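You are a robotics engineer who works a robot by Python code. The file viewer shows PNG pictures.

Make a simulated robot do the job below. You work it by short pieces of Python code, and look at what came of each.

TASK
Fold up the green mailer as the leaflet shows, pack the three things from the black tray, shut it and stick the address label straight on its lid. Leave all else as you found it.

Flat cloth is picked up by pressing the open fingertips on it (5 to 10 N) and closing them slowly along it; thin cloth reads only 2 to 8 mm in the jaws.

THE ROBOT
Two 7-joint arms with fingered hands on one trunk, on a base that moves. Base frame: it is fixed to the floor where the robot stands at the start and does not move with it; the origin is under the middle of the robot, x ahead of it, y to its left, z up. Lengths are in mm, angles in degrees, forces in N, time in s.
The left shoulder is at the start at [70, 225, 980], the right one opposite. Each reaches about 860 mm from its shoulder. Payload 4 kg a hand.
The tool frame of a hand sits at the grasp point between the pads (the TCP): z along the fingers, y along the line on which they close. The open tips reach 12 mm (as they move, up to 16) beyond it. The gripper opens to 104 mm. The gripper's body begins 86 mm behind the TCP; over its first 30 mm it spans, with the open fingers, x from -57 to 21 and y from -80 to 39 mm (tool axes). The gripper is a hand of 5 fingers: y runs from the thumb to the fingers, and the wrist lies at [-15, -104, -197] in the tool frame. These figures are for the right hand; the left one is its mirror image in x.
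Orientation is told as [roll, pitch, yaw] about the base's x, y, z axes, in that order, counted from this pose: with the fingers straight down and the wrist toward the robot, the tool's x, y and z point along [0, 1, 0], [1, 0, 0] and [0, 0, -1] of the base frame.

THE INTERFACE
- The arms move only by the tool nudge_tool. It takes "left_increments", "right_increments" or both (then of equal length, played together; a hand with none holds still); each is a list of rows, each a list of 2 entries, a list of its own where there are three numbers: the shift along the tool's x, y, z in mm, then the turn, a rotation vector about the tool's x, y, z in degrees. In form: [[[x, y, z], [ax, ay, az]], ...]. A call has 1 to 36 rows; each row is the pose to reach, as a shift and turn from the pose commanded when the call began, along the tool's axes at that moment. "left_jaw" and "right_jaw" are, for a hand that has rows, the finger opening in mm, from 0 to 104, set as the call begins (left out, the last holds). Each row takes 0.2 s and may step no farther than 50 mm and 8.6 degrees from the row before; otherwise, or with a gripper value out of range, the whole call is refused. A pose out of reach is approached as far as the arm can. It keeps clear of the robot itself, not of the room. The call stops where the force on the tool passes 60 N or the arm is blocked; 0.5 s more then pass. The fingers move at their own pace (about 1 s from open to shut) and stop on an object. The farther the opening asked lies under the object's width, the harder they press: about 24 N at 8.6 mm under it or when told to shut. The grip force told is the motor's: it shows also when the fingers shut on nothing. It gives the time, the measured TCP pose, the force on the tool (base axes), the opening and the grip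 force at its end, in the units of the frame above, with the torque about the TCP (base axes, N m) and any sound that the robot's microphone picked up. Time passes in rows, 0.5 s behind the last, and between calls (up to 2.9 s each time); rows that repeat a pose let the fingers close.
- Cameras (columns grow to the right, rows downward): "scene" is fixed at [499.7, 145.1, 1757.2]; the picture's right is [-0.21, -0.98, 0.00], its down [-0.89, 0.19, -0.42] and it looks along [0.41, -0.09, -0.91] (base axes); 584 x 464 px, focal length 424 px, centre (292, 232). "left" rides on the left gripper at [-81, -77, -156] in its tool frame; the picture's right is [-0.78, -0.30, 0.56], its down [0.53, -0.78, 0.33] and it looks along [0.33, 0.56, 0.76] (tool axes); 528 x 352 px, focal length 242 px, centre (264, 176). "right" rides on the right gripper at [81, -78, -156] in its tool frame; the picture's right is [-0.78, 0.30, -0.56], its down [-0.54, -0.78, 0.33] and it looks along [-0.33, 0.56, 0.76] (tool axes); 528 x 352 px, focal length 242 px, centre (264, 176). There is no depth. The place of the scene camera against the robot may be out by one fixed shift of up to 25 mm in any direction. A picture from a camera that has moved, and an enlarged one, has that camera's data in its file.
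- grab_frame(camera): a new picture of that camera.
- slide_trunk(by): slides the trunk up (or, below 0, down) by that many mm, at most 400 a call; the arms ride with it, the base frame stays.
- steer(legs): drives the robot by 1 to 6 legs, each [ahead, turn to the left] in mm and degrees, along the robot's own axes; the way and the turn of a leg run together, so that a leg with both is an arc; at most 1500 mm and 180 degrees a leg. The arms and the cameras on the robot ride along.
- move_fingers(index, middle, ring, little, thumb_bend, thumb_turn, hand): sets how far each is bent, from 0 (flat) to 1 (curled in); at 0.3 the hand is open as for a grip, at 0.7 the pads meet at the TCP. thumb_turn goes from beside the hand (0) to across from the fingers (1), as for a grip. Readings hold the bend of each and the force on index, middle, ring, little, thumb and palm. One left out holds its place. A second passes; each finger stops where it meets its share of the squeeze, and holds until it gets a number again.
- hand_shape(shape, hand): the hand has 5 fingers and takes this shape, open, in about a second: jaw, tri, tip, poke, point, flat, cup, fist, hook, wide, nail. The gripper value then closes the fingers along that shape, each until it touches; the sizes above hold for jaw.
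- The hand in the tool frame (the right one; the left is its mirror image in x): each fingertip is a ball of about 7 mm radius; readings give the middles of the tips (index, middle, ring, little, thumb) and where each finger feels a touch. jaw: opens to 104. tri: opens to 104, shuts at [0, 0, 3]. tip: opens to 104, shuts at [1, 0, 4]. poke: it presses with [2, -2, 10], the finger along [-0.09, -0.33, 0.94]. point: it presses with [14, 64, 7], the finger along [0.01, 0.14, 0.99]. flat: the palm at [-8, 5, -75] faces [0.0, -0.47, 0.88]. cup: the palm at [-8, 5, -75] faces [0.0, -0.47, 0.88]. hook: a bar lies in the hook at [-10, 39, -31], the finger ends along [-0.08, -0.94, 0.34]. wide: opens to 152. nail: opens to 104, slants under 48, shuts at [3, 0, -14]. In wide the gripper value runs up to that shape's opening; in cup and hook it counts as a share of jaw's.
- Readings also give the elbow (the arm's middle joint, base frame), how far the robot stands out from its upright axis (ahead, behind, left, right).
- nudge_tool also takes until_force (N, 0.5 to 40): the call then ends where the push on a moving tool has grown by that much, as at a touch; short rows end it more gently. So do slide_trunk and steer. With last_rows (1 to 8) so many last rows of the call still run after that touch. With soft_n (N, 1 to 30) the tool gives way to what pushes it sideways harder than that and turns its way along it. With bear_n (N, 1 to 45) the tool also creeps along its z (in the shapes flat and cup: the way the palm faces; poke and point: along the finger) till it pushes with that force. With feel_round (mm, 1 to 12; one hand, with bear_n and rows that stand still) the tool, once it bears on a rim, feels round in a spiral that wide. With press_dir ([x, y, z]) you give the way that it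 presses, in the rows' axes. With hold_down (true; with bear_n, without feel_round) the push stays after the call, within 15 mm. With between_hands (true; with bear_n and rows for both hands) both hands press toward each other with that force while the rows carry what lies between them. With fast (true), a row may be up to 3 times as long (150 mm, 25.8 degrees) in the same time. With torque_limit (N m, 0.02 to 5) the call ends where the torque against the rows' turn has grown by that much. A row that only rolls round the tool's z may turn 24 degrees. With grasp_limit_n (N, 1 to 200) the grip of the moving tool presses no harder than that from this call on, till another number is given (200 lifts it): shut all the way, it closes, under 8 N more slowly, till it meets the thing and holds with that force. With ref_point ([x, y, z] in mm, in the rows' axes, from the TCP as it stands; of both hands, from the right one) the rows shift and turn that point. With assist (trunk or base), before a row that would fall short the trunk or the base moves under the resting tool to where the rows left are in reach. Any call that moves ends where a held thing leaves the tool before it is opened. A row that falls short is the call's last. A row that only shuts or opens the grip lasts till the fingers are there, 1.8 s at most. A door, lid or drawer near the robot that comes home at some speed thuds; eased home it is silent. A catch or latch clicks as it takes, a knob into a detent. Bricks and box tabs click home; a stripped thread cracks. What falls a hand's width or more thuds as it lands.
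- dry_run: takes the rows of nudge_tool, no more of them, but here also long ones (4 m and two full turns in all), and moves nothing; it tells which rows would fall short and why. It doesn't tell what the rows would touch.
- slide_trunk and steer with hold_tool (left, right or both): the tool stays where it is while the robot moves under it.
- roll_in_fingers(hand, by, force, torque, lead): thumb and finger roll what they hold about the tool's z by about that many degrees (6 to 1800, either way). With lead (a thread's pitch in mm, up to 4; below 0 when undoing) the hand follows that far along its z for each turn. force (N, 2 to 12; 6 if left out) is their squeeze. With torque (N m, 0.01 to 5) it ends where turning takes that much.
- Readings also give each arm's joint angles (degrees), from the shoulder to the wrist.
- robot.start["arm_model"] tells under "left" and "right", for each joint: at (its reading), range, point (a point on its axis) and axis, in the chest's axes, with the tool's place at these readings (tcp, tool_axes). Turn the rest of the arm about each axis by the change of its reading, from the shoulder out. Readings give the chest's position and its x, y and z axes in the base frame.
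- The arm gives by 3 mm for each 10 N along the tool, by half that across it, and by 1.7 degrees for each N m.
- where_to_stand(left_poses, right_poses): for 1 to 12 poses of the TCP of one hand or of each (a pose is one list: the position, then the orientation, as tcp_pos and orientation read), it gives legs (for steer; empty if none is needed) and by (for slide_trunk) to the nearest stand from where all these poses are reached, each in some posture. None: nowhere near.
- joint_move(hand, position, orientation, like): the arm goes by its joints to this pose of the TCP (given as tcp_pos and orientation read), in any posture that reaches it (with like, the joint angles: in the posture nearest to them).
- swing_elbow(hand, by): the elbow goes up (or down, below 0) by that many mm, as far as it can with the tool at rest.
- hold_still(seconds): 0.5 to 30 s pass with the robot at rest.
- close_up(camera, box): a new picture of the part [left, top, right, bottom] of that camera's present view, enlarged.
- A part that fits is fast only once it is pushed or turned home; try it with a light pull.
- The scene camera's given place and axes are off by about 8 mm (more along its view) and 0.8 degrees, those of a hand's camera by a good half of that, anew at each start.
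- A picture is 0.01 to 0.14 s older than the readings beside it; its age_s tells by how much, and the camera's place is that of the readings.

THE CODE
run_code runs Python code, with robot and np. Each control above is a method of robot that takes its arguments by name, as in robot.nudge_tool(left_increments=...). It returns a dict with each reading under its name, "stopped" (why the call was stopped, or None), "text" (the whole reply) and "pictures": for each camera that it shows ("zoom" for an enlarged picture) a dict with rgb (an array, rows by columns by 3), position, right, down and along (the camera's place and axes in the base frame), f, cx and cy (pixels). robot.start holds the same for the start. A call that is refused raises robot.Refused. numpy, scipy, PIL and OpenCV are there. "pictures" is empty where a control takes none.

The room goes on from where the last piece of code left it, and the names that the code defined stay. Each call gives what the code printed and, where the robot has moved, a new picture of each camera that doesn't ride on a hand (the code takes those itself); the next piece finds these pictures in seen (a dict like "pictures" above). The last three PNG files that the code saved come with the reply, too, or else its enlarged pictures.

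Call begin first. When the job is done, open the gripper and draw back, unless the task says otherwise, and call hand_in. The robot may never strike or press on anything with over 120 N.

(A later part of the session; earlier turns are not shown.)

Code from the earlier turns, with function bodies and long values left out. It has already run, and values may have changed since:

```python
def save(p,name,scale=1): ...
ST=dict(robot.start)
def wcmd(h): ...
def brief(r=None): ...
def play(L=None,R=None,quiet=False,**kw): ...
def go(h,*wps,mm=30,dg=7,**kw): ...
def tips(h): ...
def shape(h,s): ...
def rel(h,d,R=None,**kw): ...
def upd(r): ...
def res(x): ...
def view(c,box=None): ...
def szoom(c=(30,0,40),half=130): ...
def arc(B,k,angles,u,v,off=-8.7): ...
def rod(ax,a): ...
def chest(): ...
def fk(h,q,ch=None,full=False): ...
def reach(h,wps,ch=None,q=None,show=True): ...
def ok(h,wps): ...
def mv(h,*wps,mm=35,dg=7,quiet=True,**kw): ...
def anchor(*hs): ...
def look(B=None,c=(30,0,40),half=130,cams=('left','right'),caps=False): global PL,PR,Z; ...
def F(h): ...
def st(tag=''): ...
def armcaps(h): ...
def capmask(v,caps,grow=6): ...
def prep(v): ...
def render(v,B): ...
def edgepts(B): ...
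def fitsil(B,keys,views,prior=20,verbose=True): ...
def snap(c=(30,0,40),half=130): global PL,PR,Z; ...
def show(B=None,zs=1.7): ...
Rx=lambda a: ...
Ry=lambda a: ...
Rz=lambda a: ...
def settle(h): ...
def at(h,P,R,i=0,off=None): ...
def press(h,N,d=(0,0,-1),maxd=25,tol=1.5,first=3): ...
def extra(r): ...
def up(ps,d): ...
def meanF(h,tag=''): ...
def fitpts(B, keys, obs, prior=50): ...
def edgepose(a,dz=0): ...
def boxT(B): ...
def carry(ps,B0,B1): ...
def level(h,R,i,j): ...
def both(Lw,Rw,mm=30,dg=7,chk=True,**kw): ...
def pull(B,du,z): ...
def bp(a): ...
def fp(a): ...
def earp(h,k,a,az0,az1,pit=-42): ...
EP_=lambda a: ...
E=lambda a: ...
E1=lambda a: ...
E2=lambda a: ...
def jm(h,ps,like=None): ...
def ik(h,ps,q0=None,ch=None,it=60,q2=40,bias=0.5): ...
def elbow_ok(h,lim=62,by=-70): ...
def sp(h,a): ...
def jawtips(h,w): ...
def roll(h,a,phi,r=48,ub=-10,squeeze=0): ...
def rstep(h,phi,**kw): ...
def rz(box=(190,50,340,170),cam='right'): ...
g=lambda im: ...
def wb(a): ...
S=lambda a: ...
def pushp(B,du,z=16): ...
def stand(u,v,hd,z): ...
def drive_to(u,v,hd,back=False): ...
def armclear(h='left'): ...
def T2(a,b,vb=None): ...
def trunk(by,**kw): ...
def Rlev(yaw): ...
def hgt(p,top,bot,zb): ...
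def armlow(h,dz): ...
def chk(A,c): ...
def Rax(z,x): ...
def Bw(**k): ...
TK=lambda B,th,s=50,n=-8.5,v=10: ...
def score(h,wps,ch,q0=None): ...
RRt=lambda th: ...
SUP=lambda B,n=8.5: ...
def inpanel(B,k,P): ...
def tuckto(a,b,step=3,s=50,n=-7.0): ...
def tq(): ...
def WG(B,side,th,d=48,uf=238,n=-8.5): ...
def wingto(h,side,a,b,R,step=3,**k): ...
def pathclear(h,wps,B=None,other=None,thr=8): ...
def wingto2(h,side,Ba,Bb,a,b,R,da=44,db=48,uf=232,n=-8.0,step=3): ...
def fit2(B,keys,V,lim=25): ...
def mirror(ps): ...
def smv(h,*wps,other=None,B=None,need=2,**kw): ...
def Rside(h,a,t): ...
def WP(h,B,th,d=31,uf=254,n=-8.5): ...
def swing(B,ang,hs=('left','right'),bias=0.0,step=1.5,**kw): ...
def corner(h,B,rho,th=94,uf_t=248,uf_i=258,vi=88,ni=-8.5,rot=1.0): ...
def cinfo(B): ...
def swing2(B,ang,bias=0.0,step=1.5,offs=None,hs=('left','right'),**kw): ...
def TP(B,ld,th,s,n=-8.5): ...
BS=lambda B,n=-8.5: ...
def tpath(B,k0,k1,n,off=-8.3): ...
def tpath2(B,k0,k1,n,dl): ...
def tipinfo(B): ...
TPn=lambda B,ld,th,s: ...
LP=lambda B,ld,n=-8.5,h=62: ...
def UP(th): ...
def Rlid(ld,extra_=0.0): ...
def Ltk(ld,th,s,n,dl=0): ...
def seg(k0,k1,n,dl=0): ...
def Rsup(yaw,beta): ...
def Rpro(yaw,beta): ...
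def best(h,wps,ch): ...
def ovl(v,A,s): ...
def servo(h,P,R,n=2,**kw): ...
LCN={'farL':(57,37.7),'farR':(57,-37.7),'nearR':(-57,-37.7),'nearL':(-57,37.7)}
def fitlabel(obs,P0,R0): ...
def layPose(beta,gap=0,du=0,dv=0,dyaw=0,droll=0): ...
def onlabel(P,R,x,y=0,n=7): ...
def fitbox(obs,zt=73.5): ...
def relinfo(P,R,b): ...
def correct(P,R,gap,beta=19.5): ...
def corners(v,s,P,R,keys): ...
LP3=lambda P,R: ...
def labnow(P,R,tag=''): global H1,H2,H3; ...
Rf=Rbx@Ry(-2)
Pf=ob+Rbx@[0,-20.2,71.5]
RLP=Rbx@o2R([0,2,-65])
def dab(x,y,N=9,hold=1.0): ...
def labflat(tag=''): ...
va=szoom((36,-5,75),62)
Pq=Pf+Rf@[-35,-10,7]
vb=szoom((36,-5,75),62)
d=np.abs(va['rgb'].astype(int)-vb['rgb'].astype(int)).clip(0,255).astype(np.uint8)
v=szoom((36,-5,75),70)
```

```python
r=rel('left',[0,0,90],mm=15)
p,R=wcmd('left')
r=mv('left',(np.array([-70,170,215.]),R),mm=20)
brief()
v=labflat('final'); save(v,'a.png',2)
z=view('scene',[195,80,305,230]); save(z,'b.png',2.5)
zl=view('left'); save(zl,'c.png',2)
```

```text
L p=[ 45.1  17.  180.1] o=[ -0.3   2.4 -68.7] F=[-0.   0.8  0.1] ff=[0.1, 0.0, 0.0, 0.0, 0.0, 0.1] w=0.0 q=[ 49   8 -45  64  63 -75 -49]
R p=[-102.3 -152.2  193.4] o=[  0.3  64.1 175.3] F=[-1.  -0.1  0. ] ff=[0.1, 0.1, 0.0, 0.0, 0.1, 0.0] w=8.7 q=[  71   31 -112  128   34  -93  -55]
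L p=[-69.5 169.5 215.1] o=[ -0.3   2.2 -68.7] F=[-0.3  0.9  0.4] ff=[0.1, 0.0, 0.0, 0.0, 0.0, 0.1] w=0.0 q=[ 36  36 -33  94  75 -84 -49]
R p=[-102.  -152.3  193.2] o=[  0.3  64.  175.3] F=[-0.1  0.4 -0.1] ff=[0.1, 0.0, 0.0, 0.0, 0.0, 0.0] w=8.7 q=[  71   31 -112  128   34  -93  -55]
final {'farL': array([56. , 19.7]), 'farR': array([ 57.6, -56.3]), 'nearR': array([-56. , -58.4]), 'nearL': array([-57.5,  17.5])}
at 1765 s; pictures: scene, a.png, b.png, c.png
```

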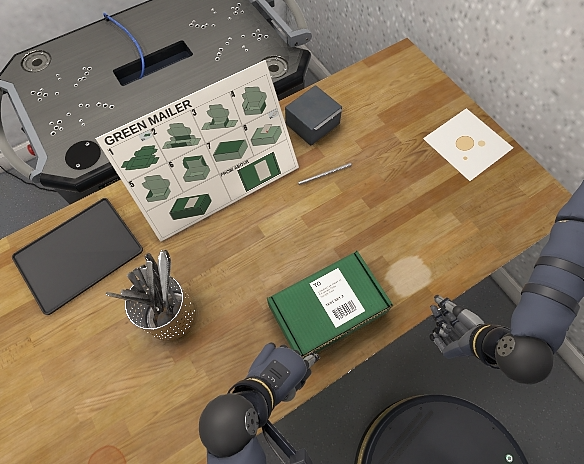

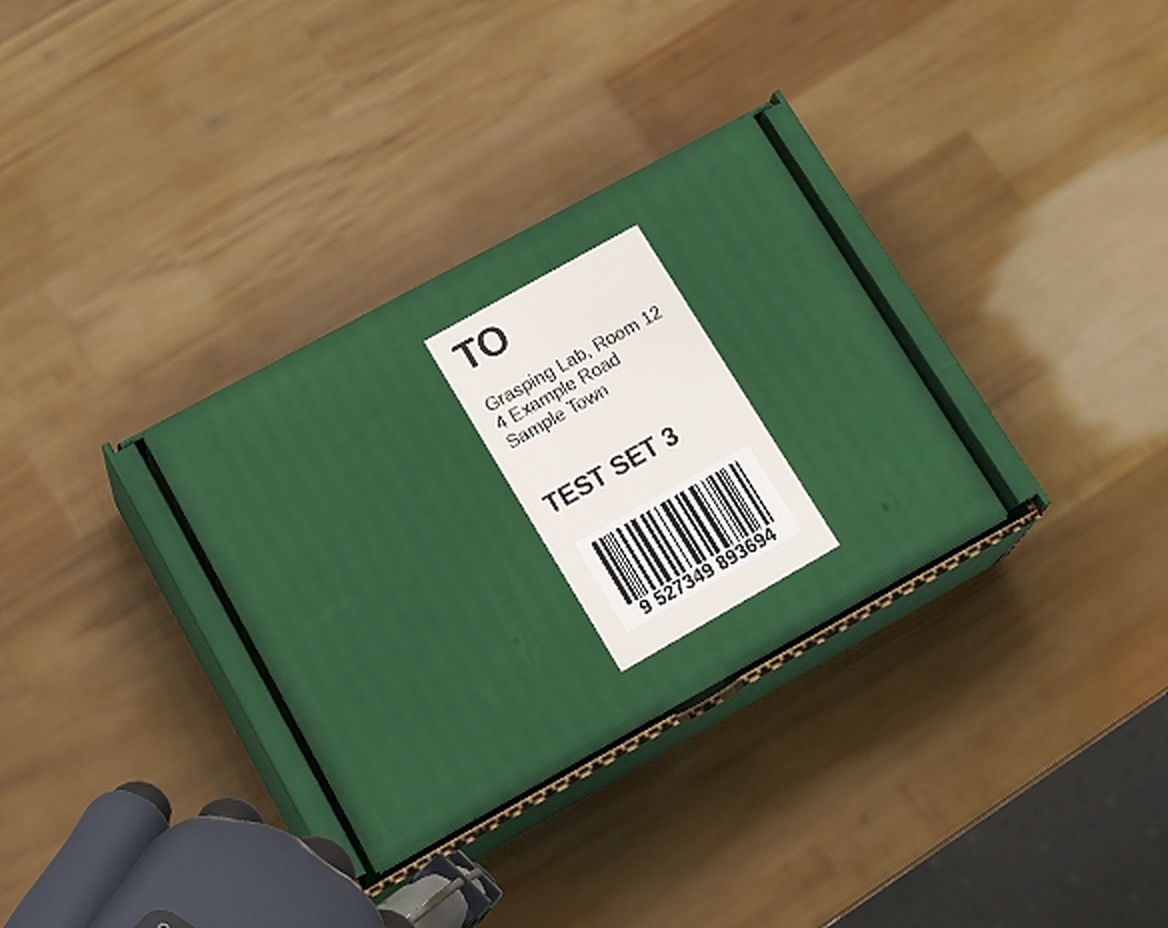

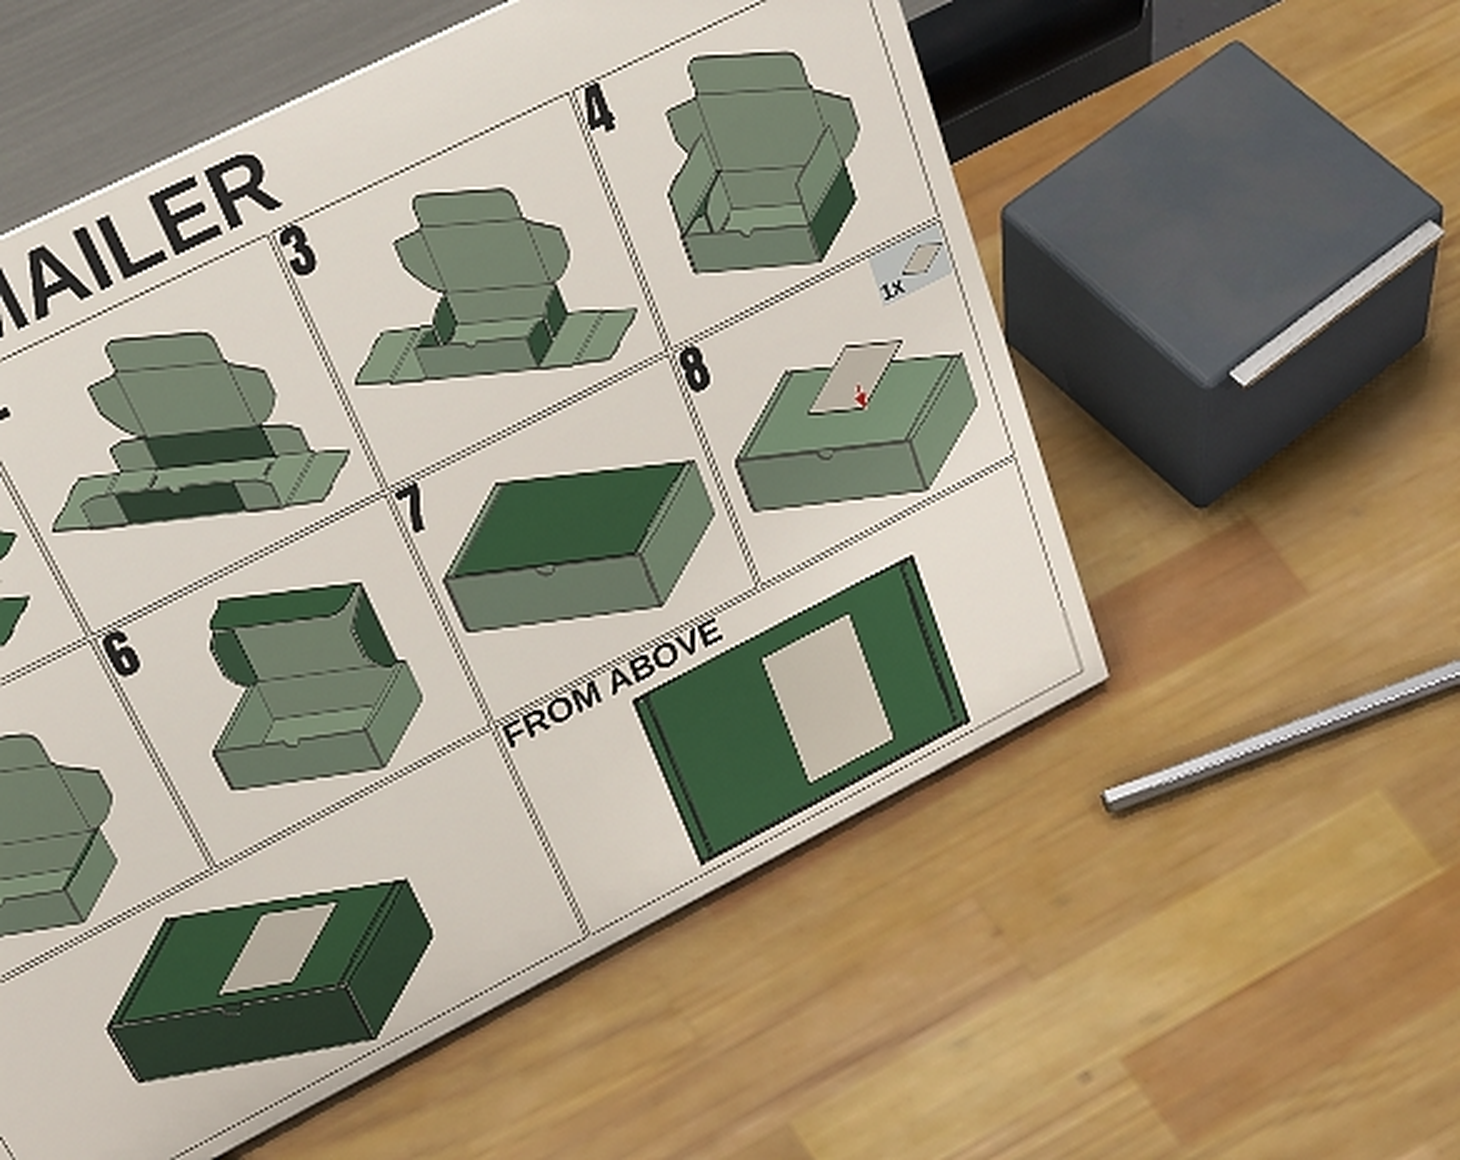

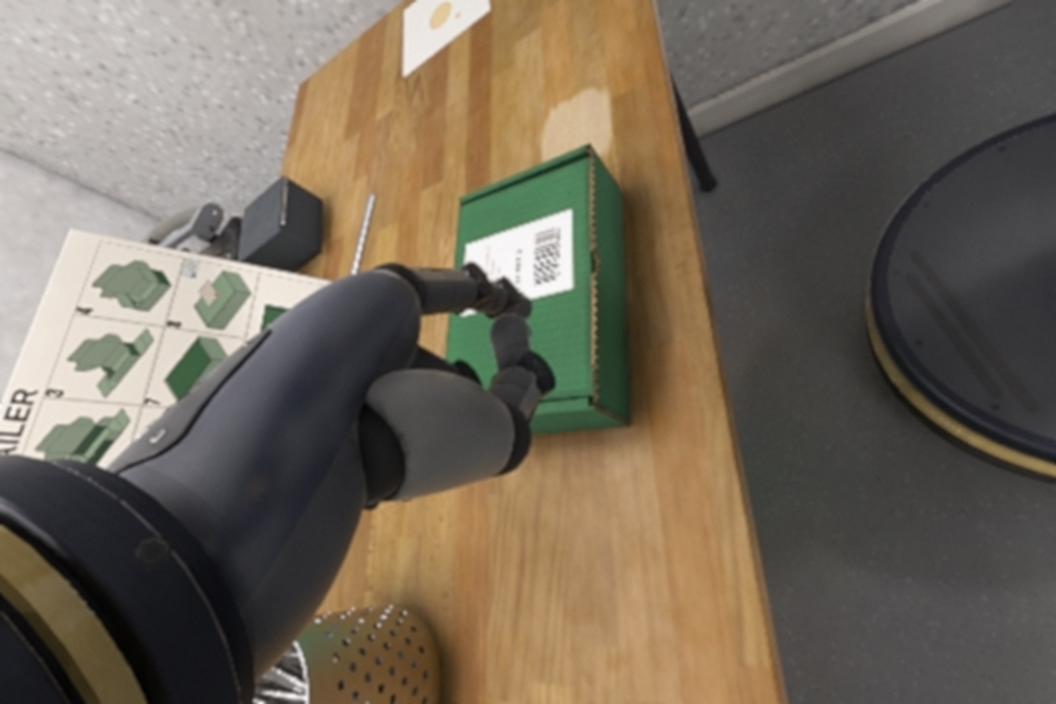

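```python
p,R=wcmd('left'); r=mv('left',(np.array([-140,215,255.]),R),mm=20)
p,R=wcmd('right'); r=mv('right',(np.array([-135,-185,245.]),R),mm=15)
shape('left','jaw'); shape('right','jaw')
r=play(L=[wcmd('left')]*4,R=[wcmd('right')]*4,left_jaw=100,right_jaw=100)
r=upd(robot.hold_still(seconds=10)); print(r['text'][:600])
s0=robot.start['pictures']['scene']['rgb']; s1=view('scene')['rgb']
d=(np.abs(s0.astype(int)-s1.astype(int))*3).clip(0,255).astype(np.uint8)
save(np.hstack([s0,s1,d]),'a.png',1.15)
v=labflat('end'); save(v,'b.png',1.5)
```

```text
L p=[-138.6  216.3  256.7] o=[ -0.3   2.5 -68.7] F=[ 0.5  0.5 -0.6] ff=[0.0, 0.0, 0.1, 0.1, 0.1, 0.1] w=98.0 q=[ 28  49 -25 108  84 -86 -47]
R p=[-133.4 -183.   245.5] o=[  0.3  64.  175.3] F=[-0.2  0.2  0.3] ff=[0.0, 0.1, 0.0, 0.0, 0.0, 0.0] w=96.1 q=[  74   35 -110  141   38 -100  -52]
time_s: 1781.2
left_tcp_pos: [495.5, 156.4, 1007.2]
left_orientation: [-0.3, 2.5, -48.9]
left_force: [1.0, 0.7, 0.2]
left_mean force: [0.03, -0.03, 0.04]
left_ft_torque: [-0.01, -0.01, 0.04]
left_gripper_width: 98.0
left_grasp_force: 0.0
left_shape: jaw
left_bend: [0.31, 0.32, 0.32, 0.32, 0.13, 0.97]
left_finger forces: [0.0, 0.0, 0.0, 0.0, 0.0, 0.0]
left_fingertips: [[-5.3, 56.7, 3.0], [11.3, 56.8, 3.9], [27.9, 57.8, 0.8], [43.0, 56.2, -18.7], [-0.3, -58.8, 2.3]]
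left_joint angles: [28.3, 48.7, -24.8, 108.0, 83.8, -85.8, -46.6]
left_elbow: [151.7, 214.0, 1118.6]
right_tcp_pos: [635.6, -217.5,
end {'farL': array([56. , 19.7]), 'farR': array([ 57.6, -56.3]), 'nearR': array([-56. , -58.4]), 'nearL': array([-57.5,  17.5])}
at 1781 s; pictures: scene, b.png
```

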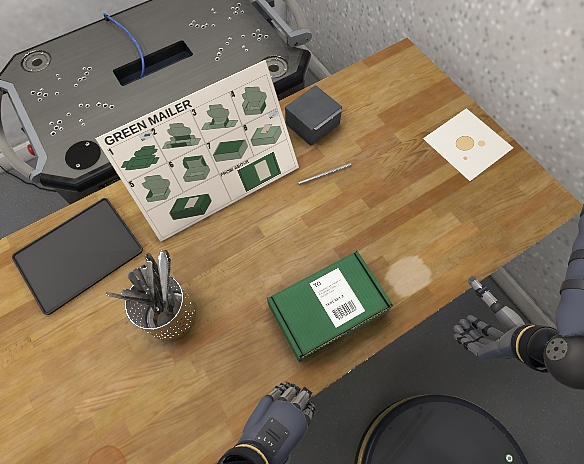

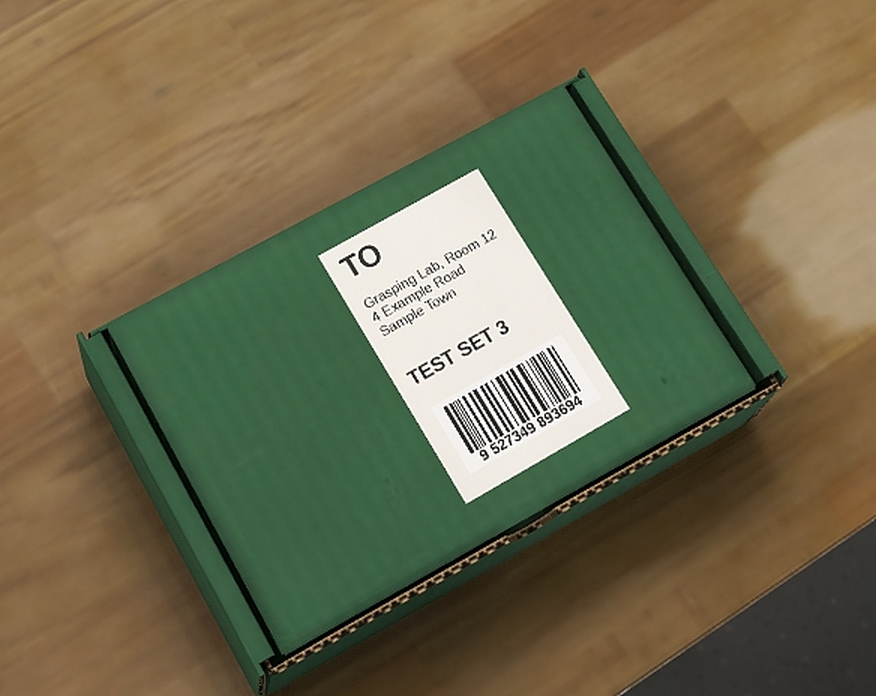

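```python
save(np.hstack([s0,s1]),'cmp1.png',1.3)
save(d,'cmp2.png',1.5)
```

```text
at 1781 s; pictures: cmp1.png, cmp2.png
```

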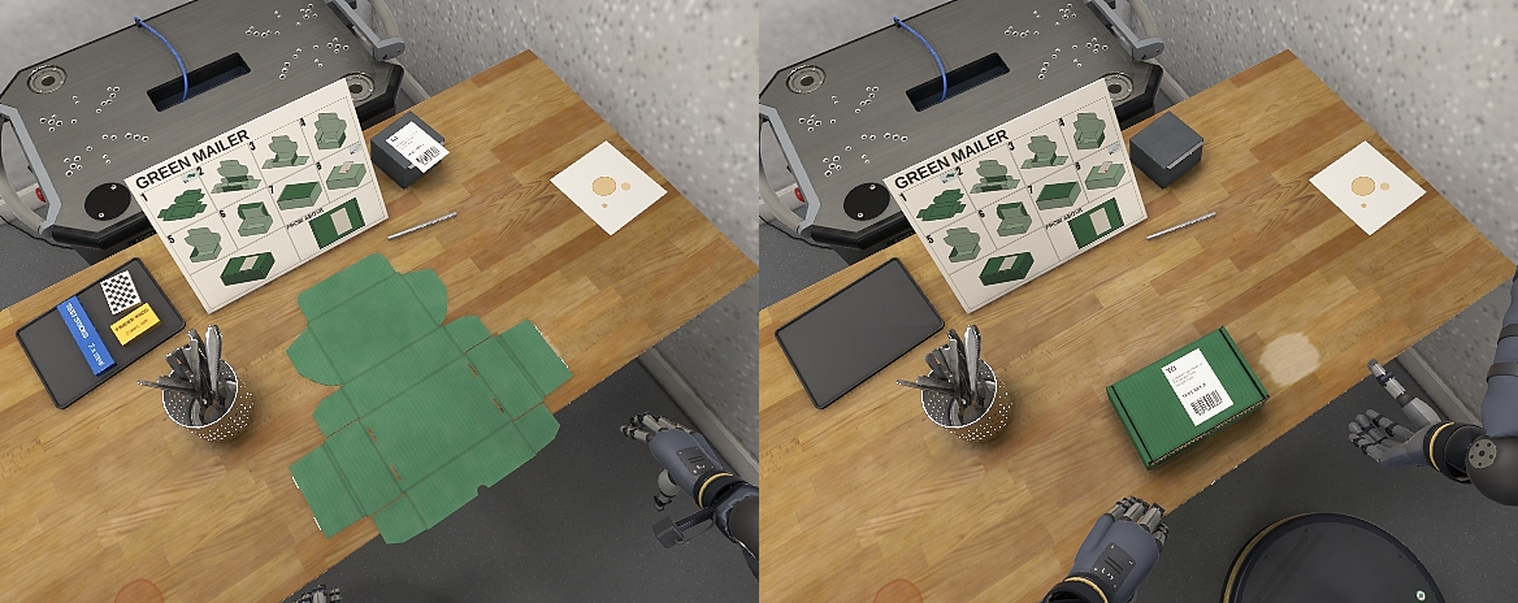

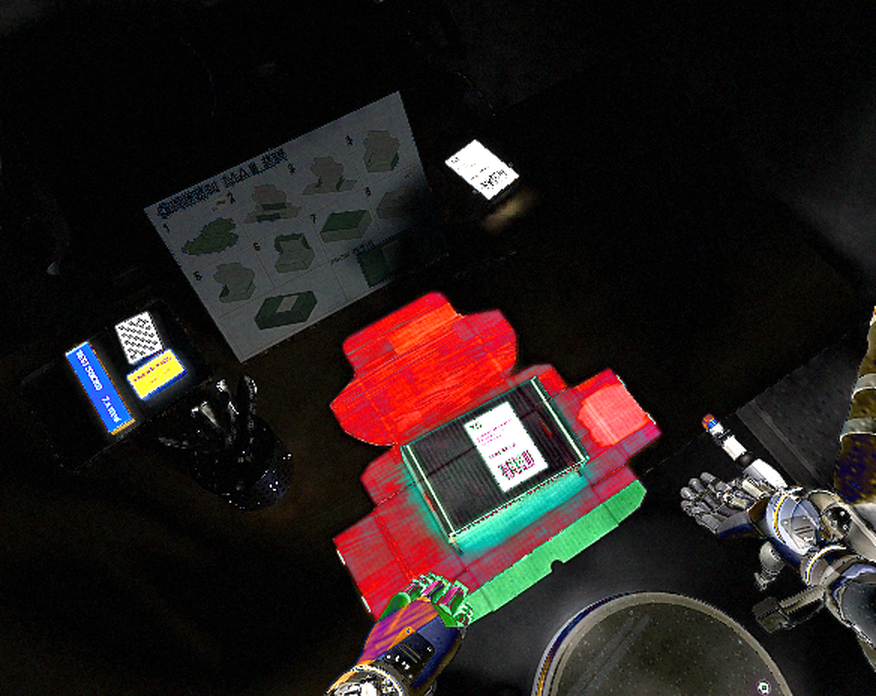

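Request:
hand_in()

```text
Handed in.
```

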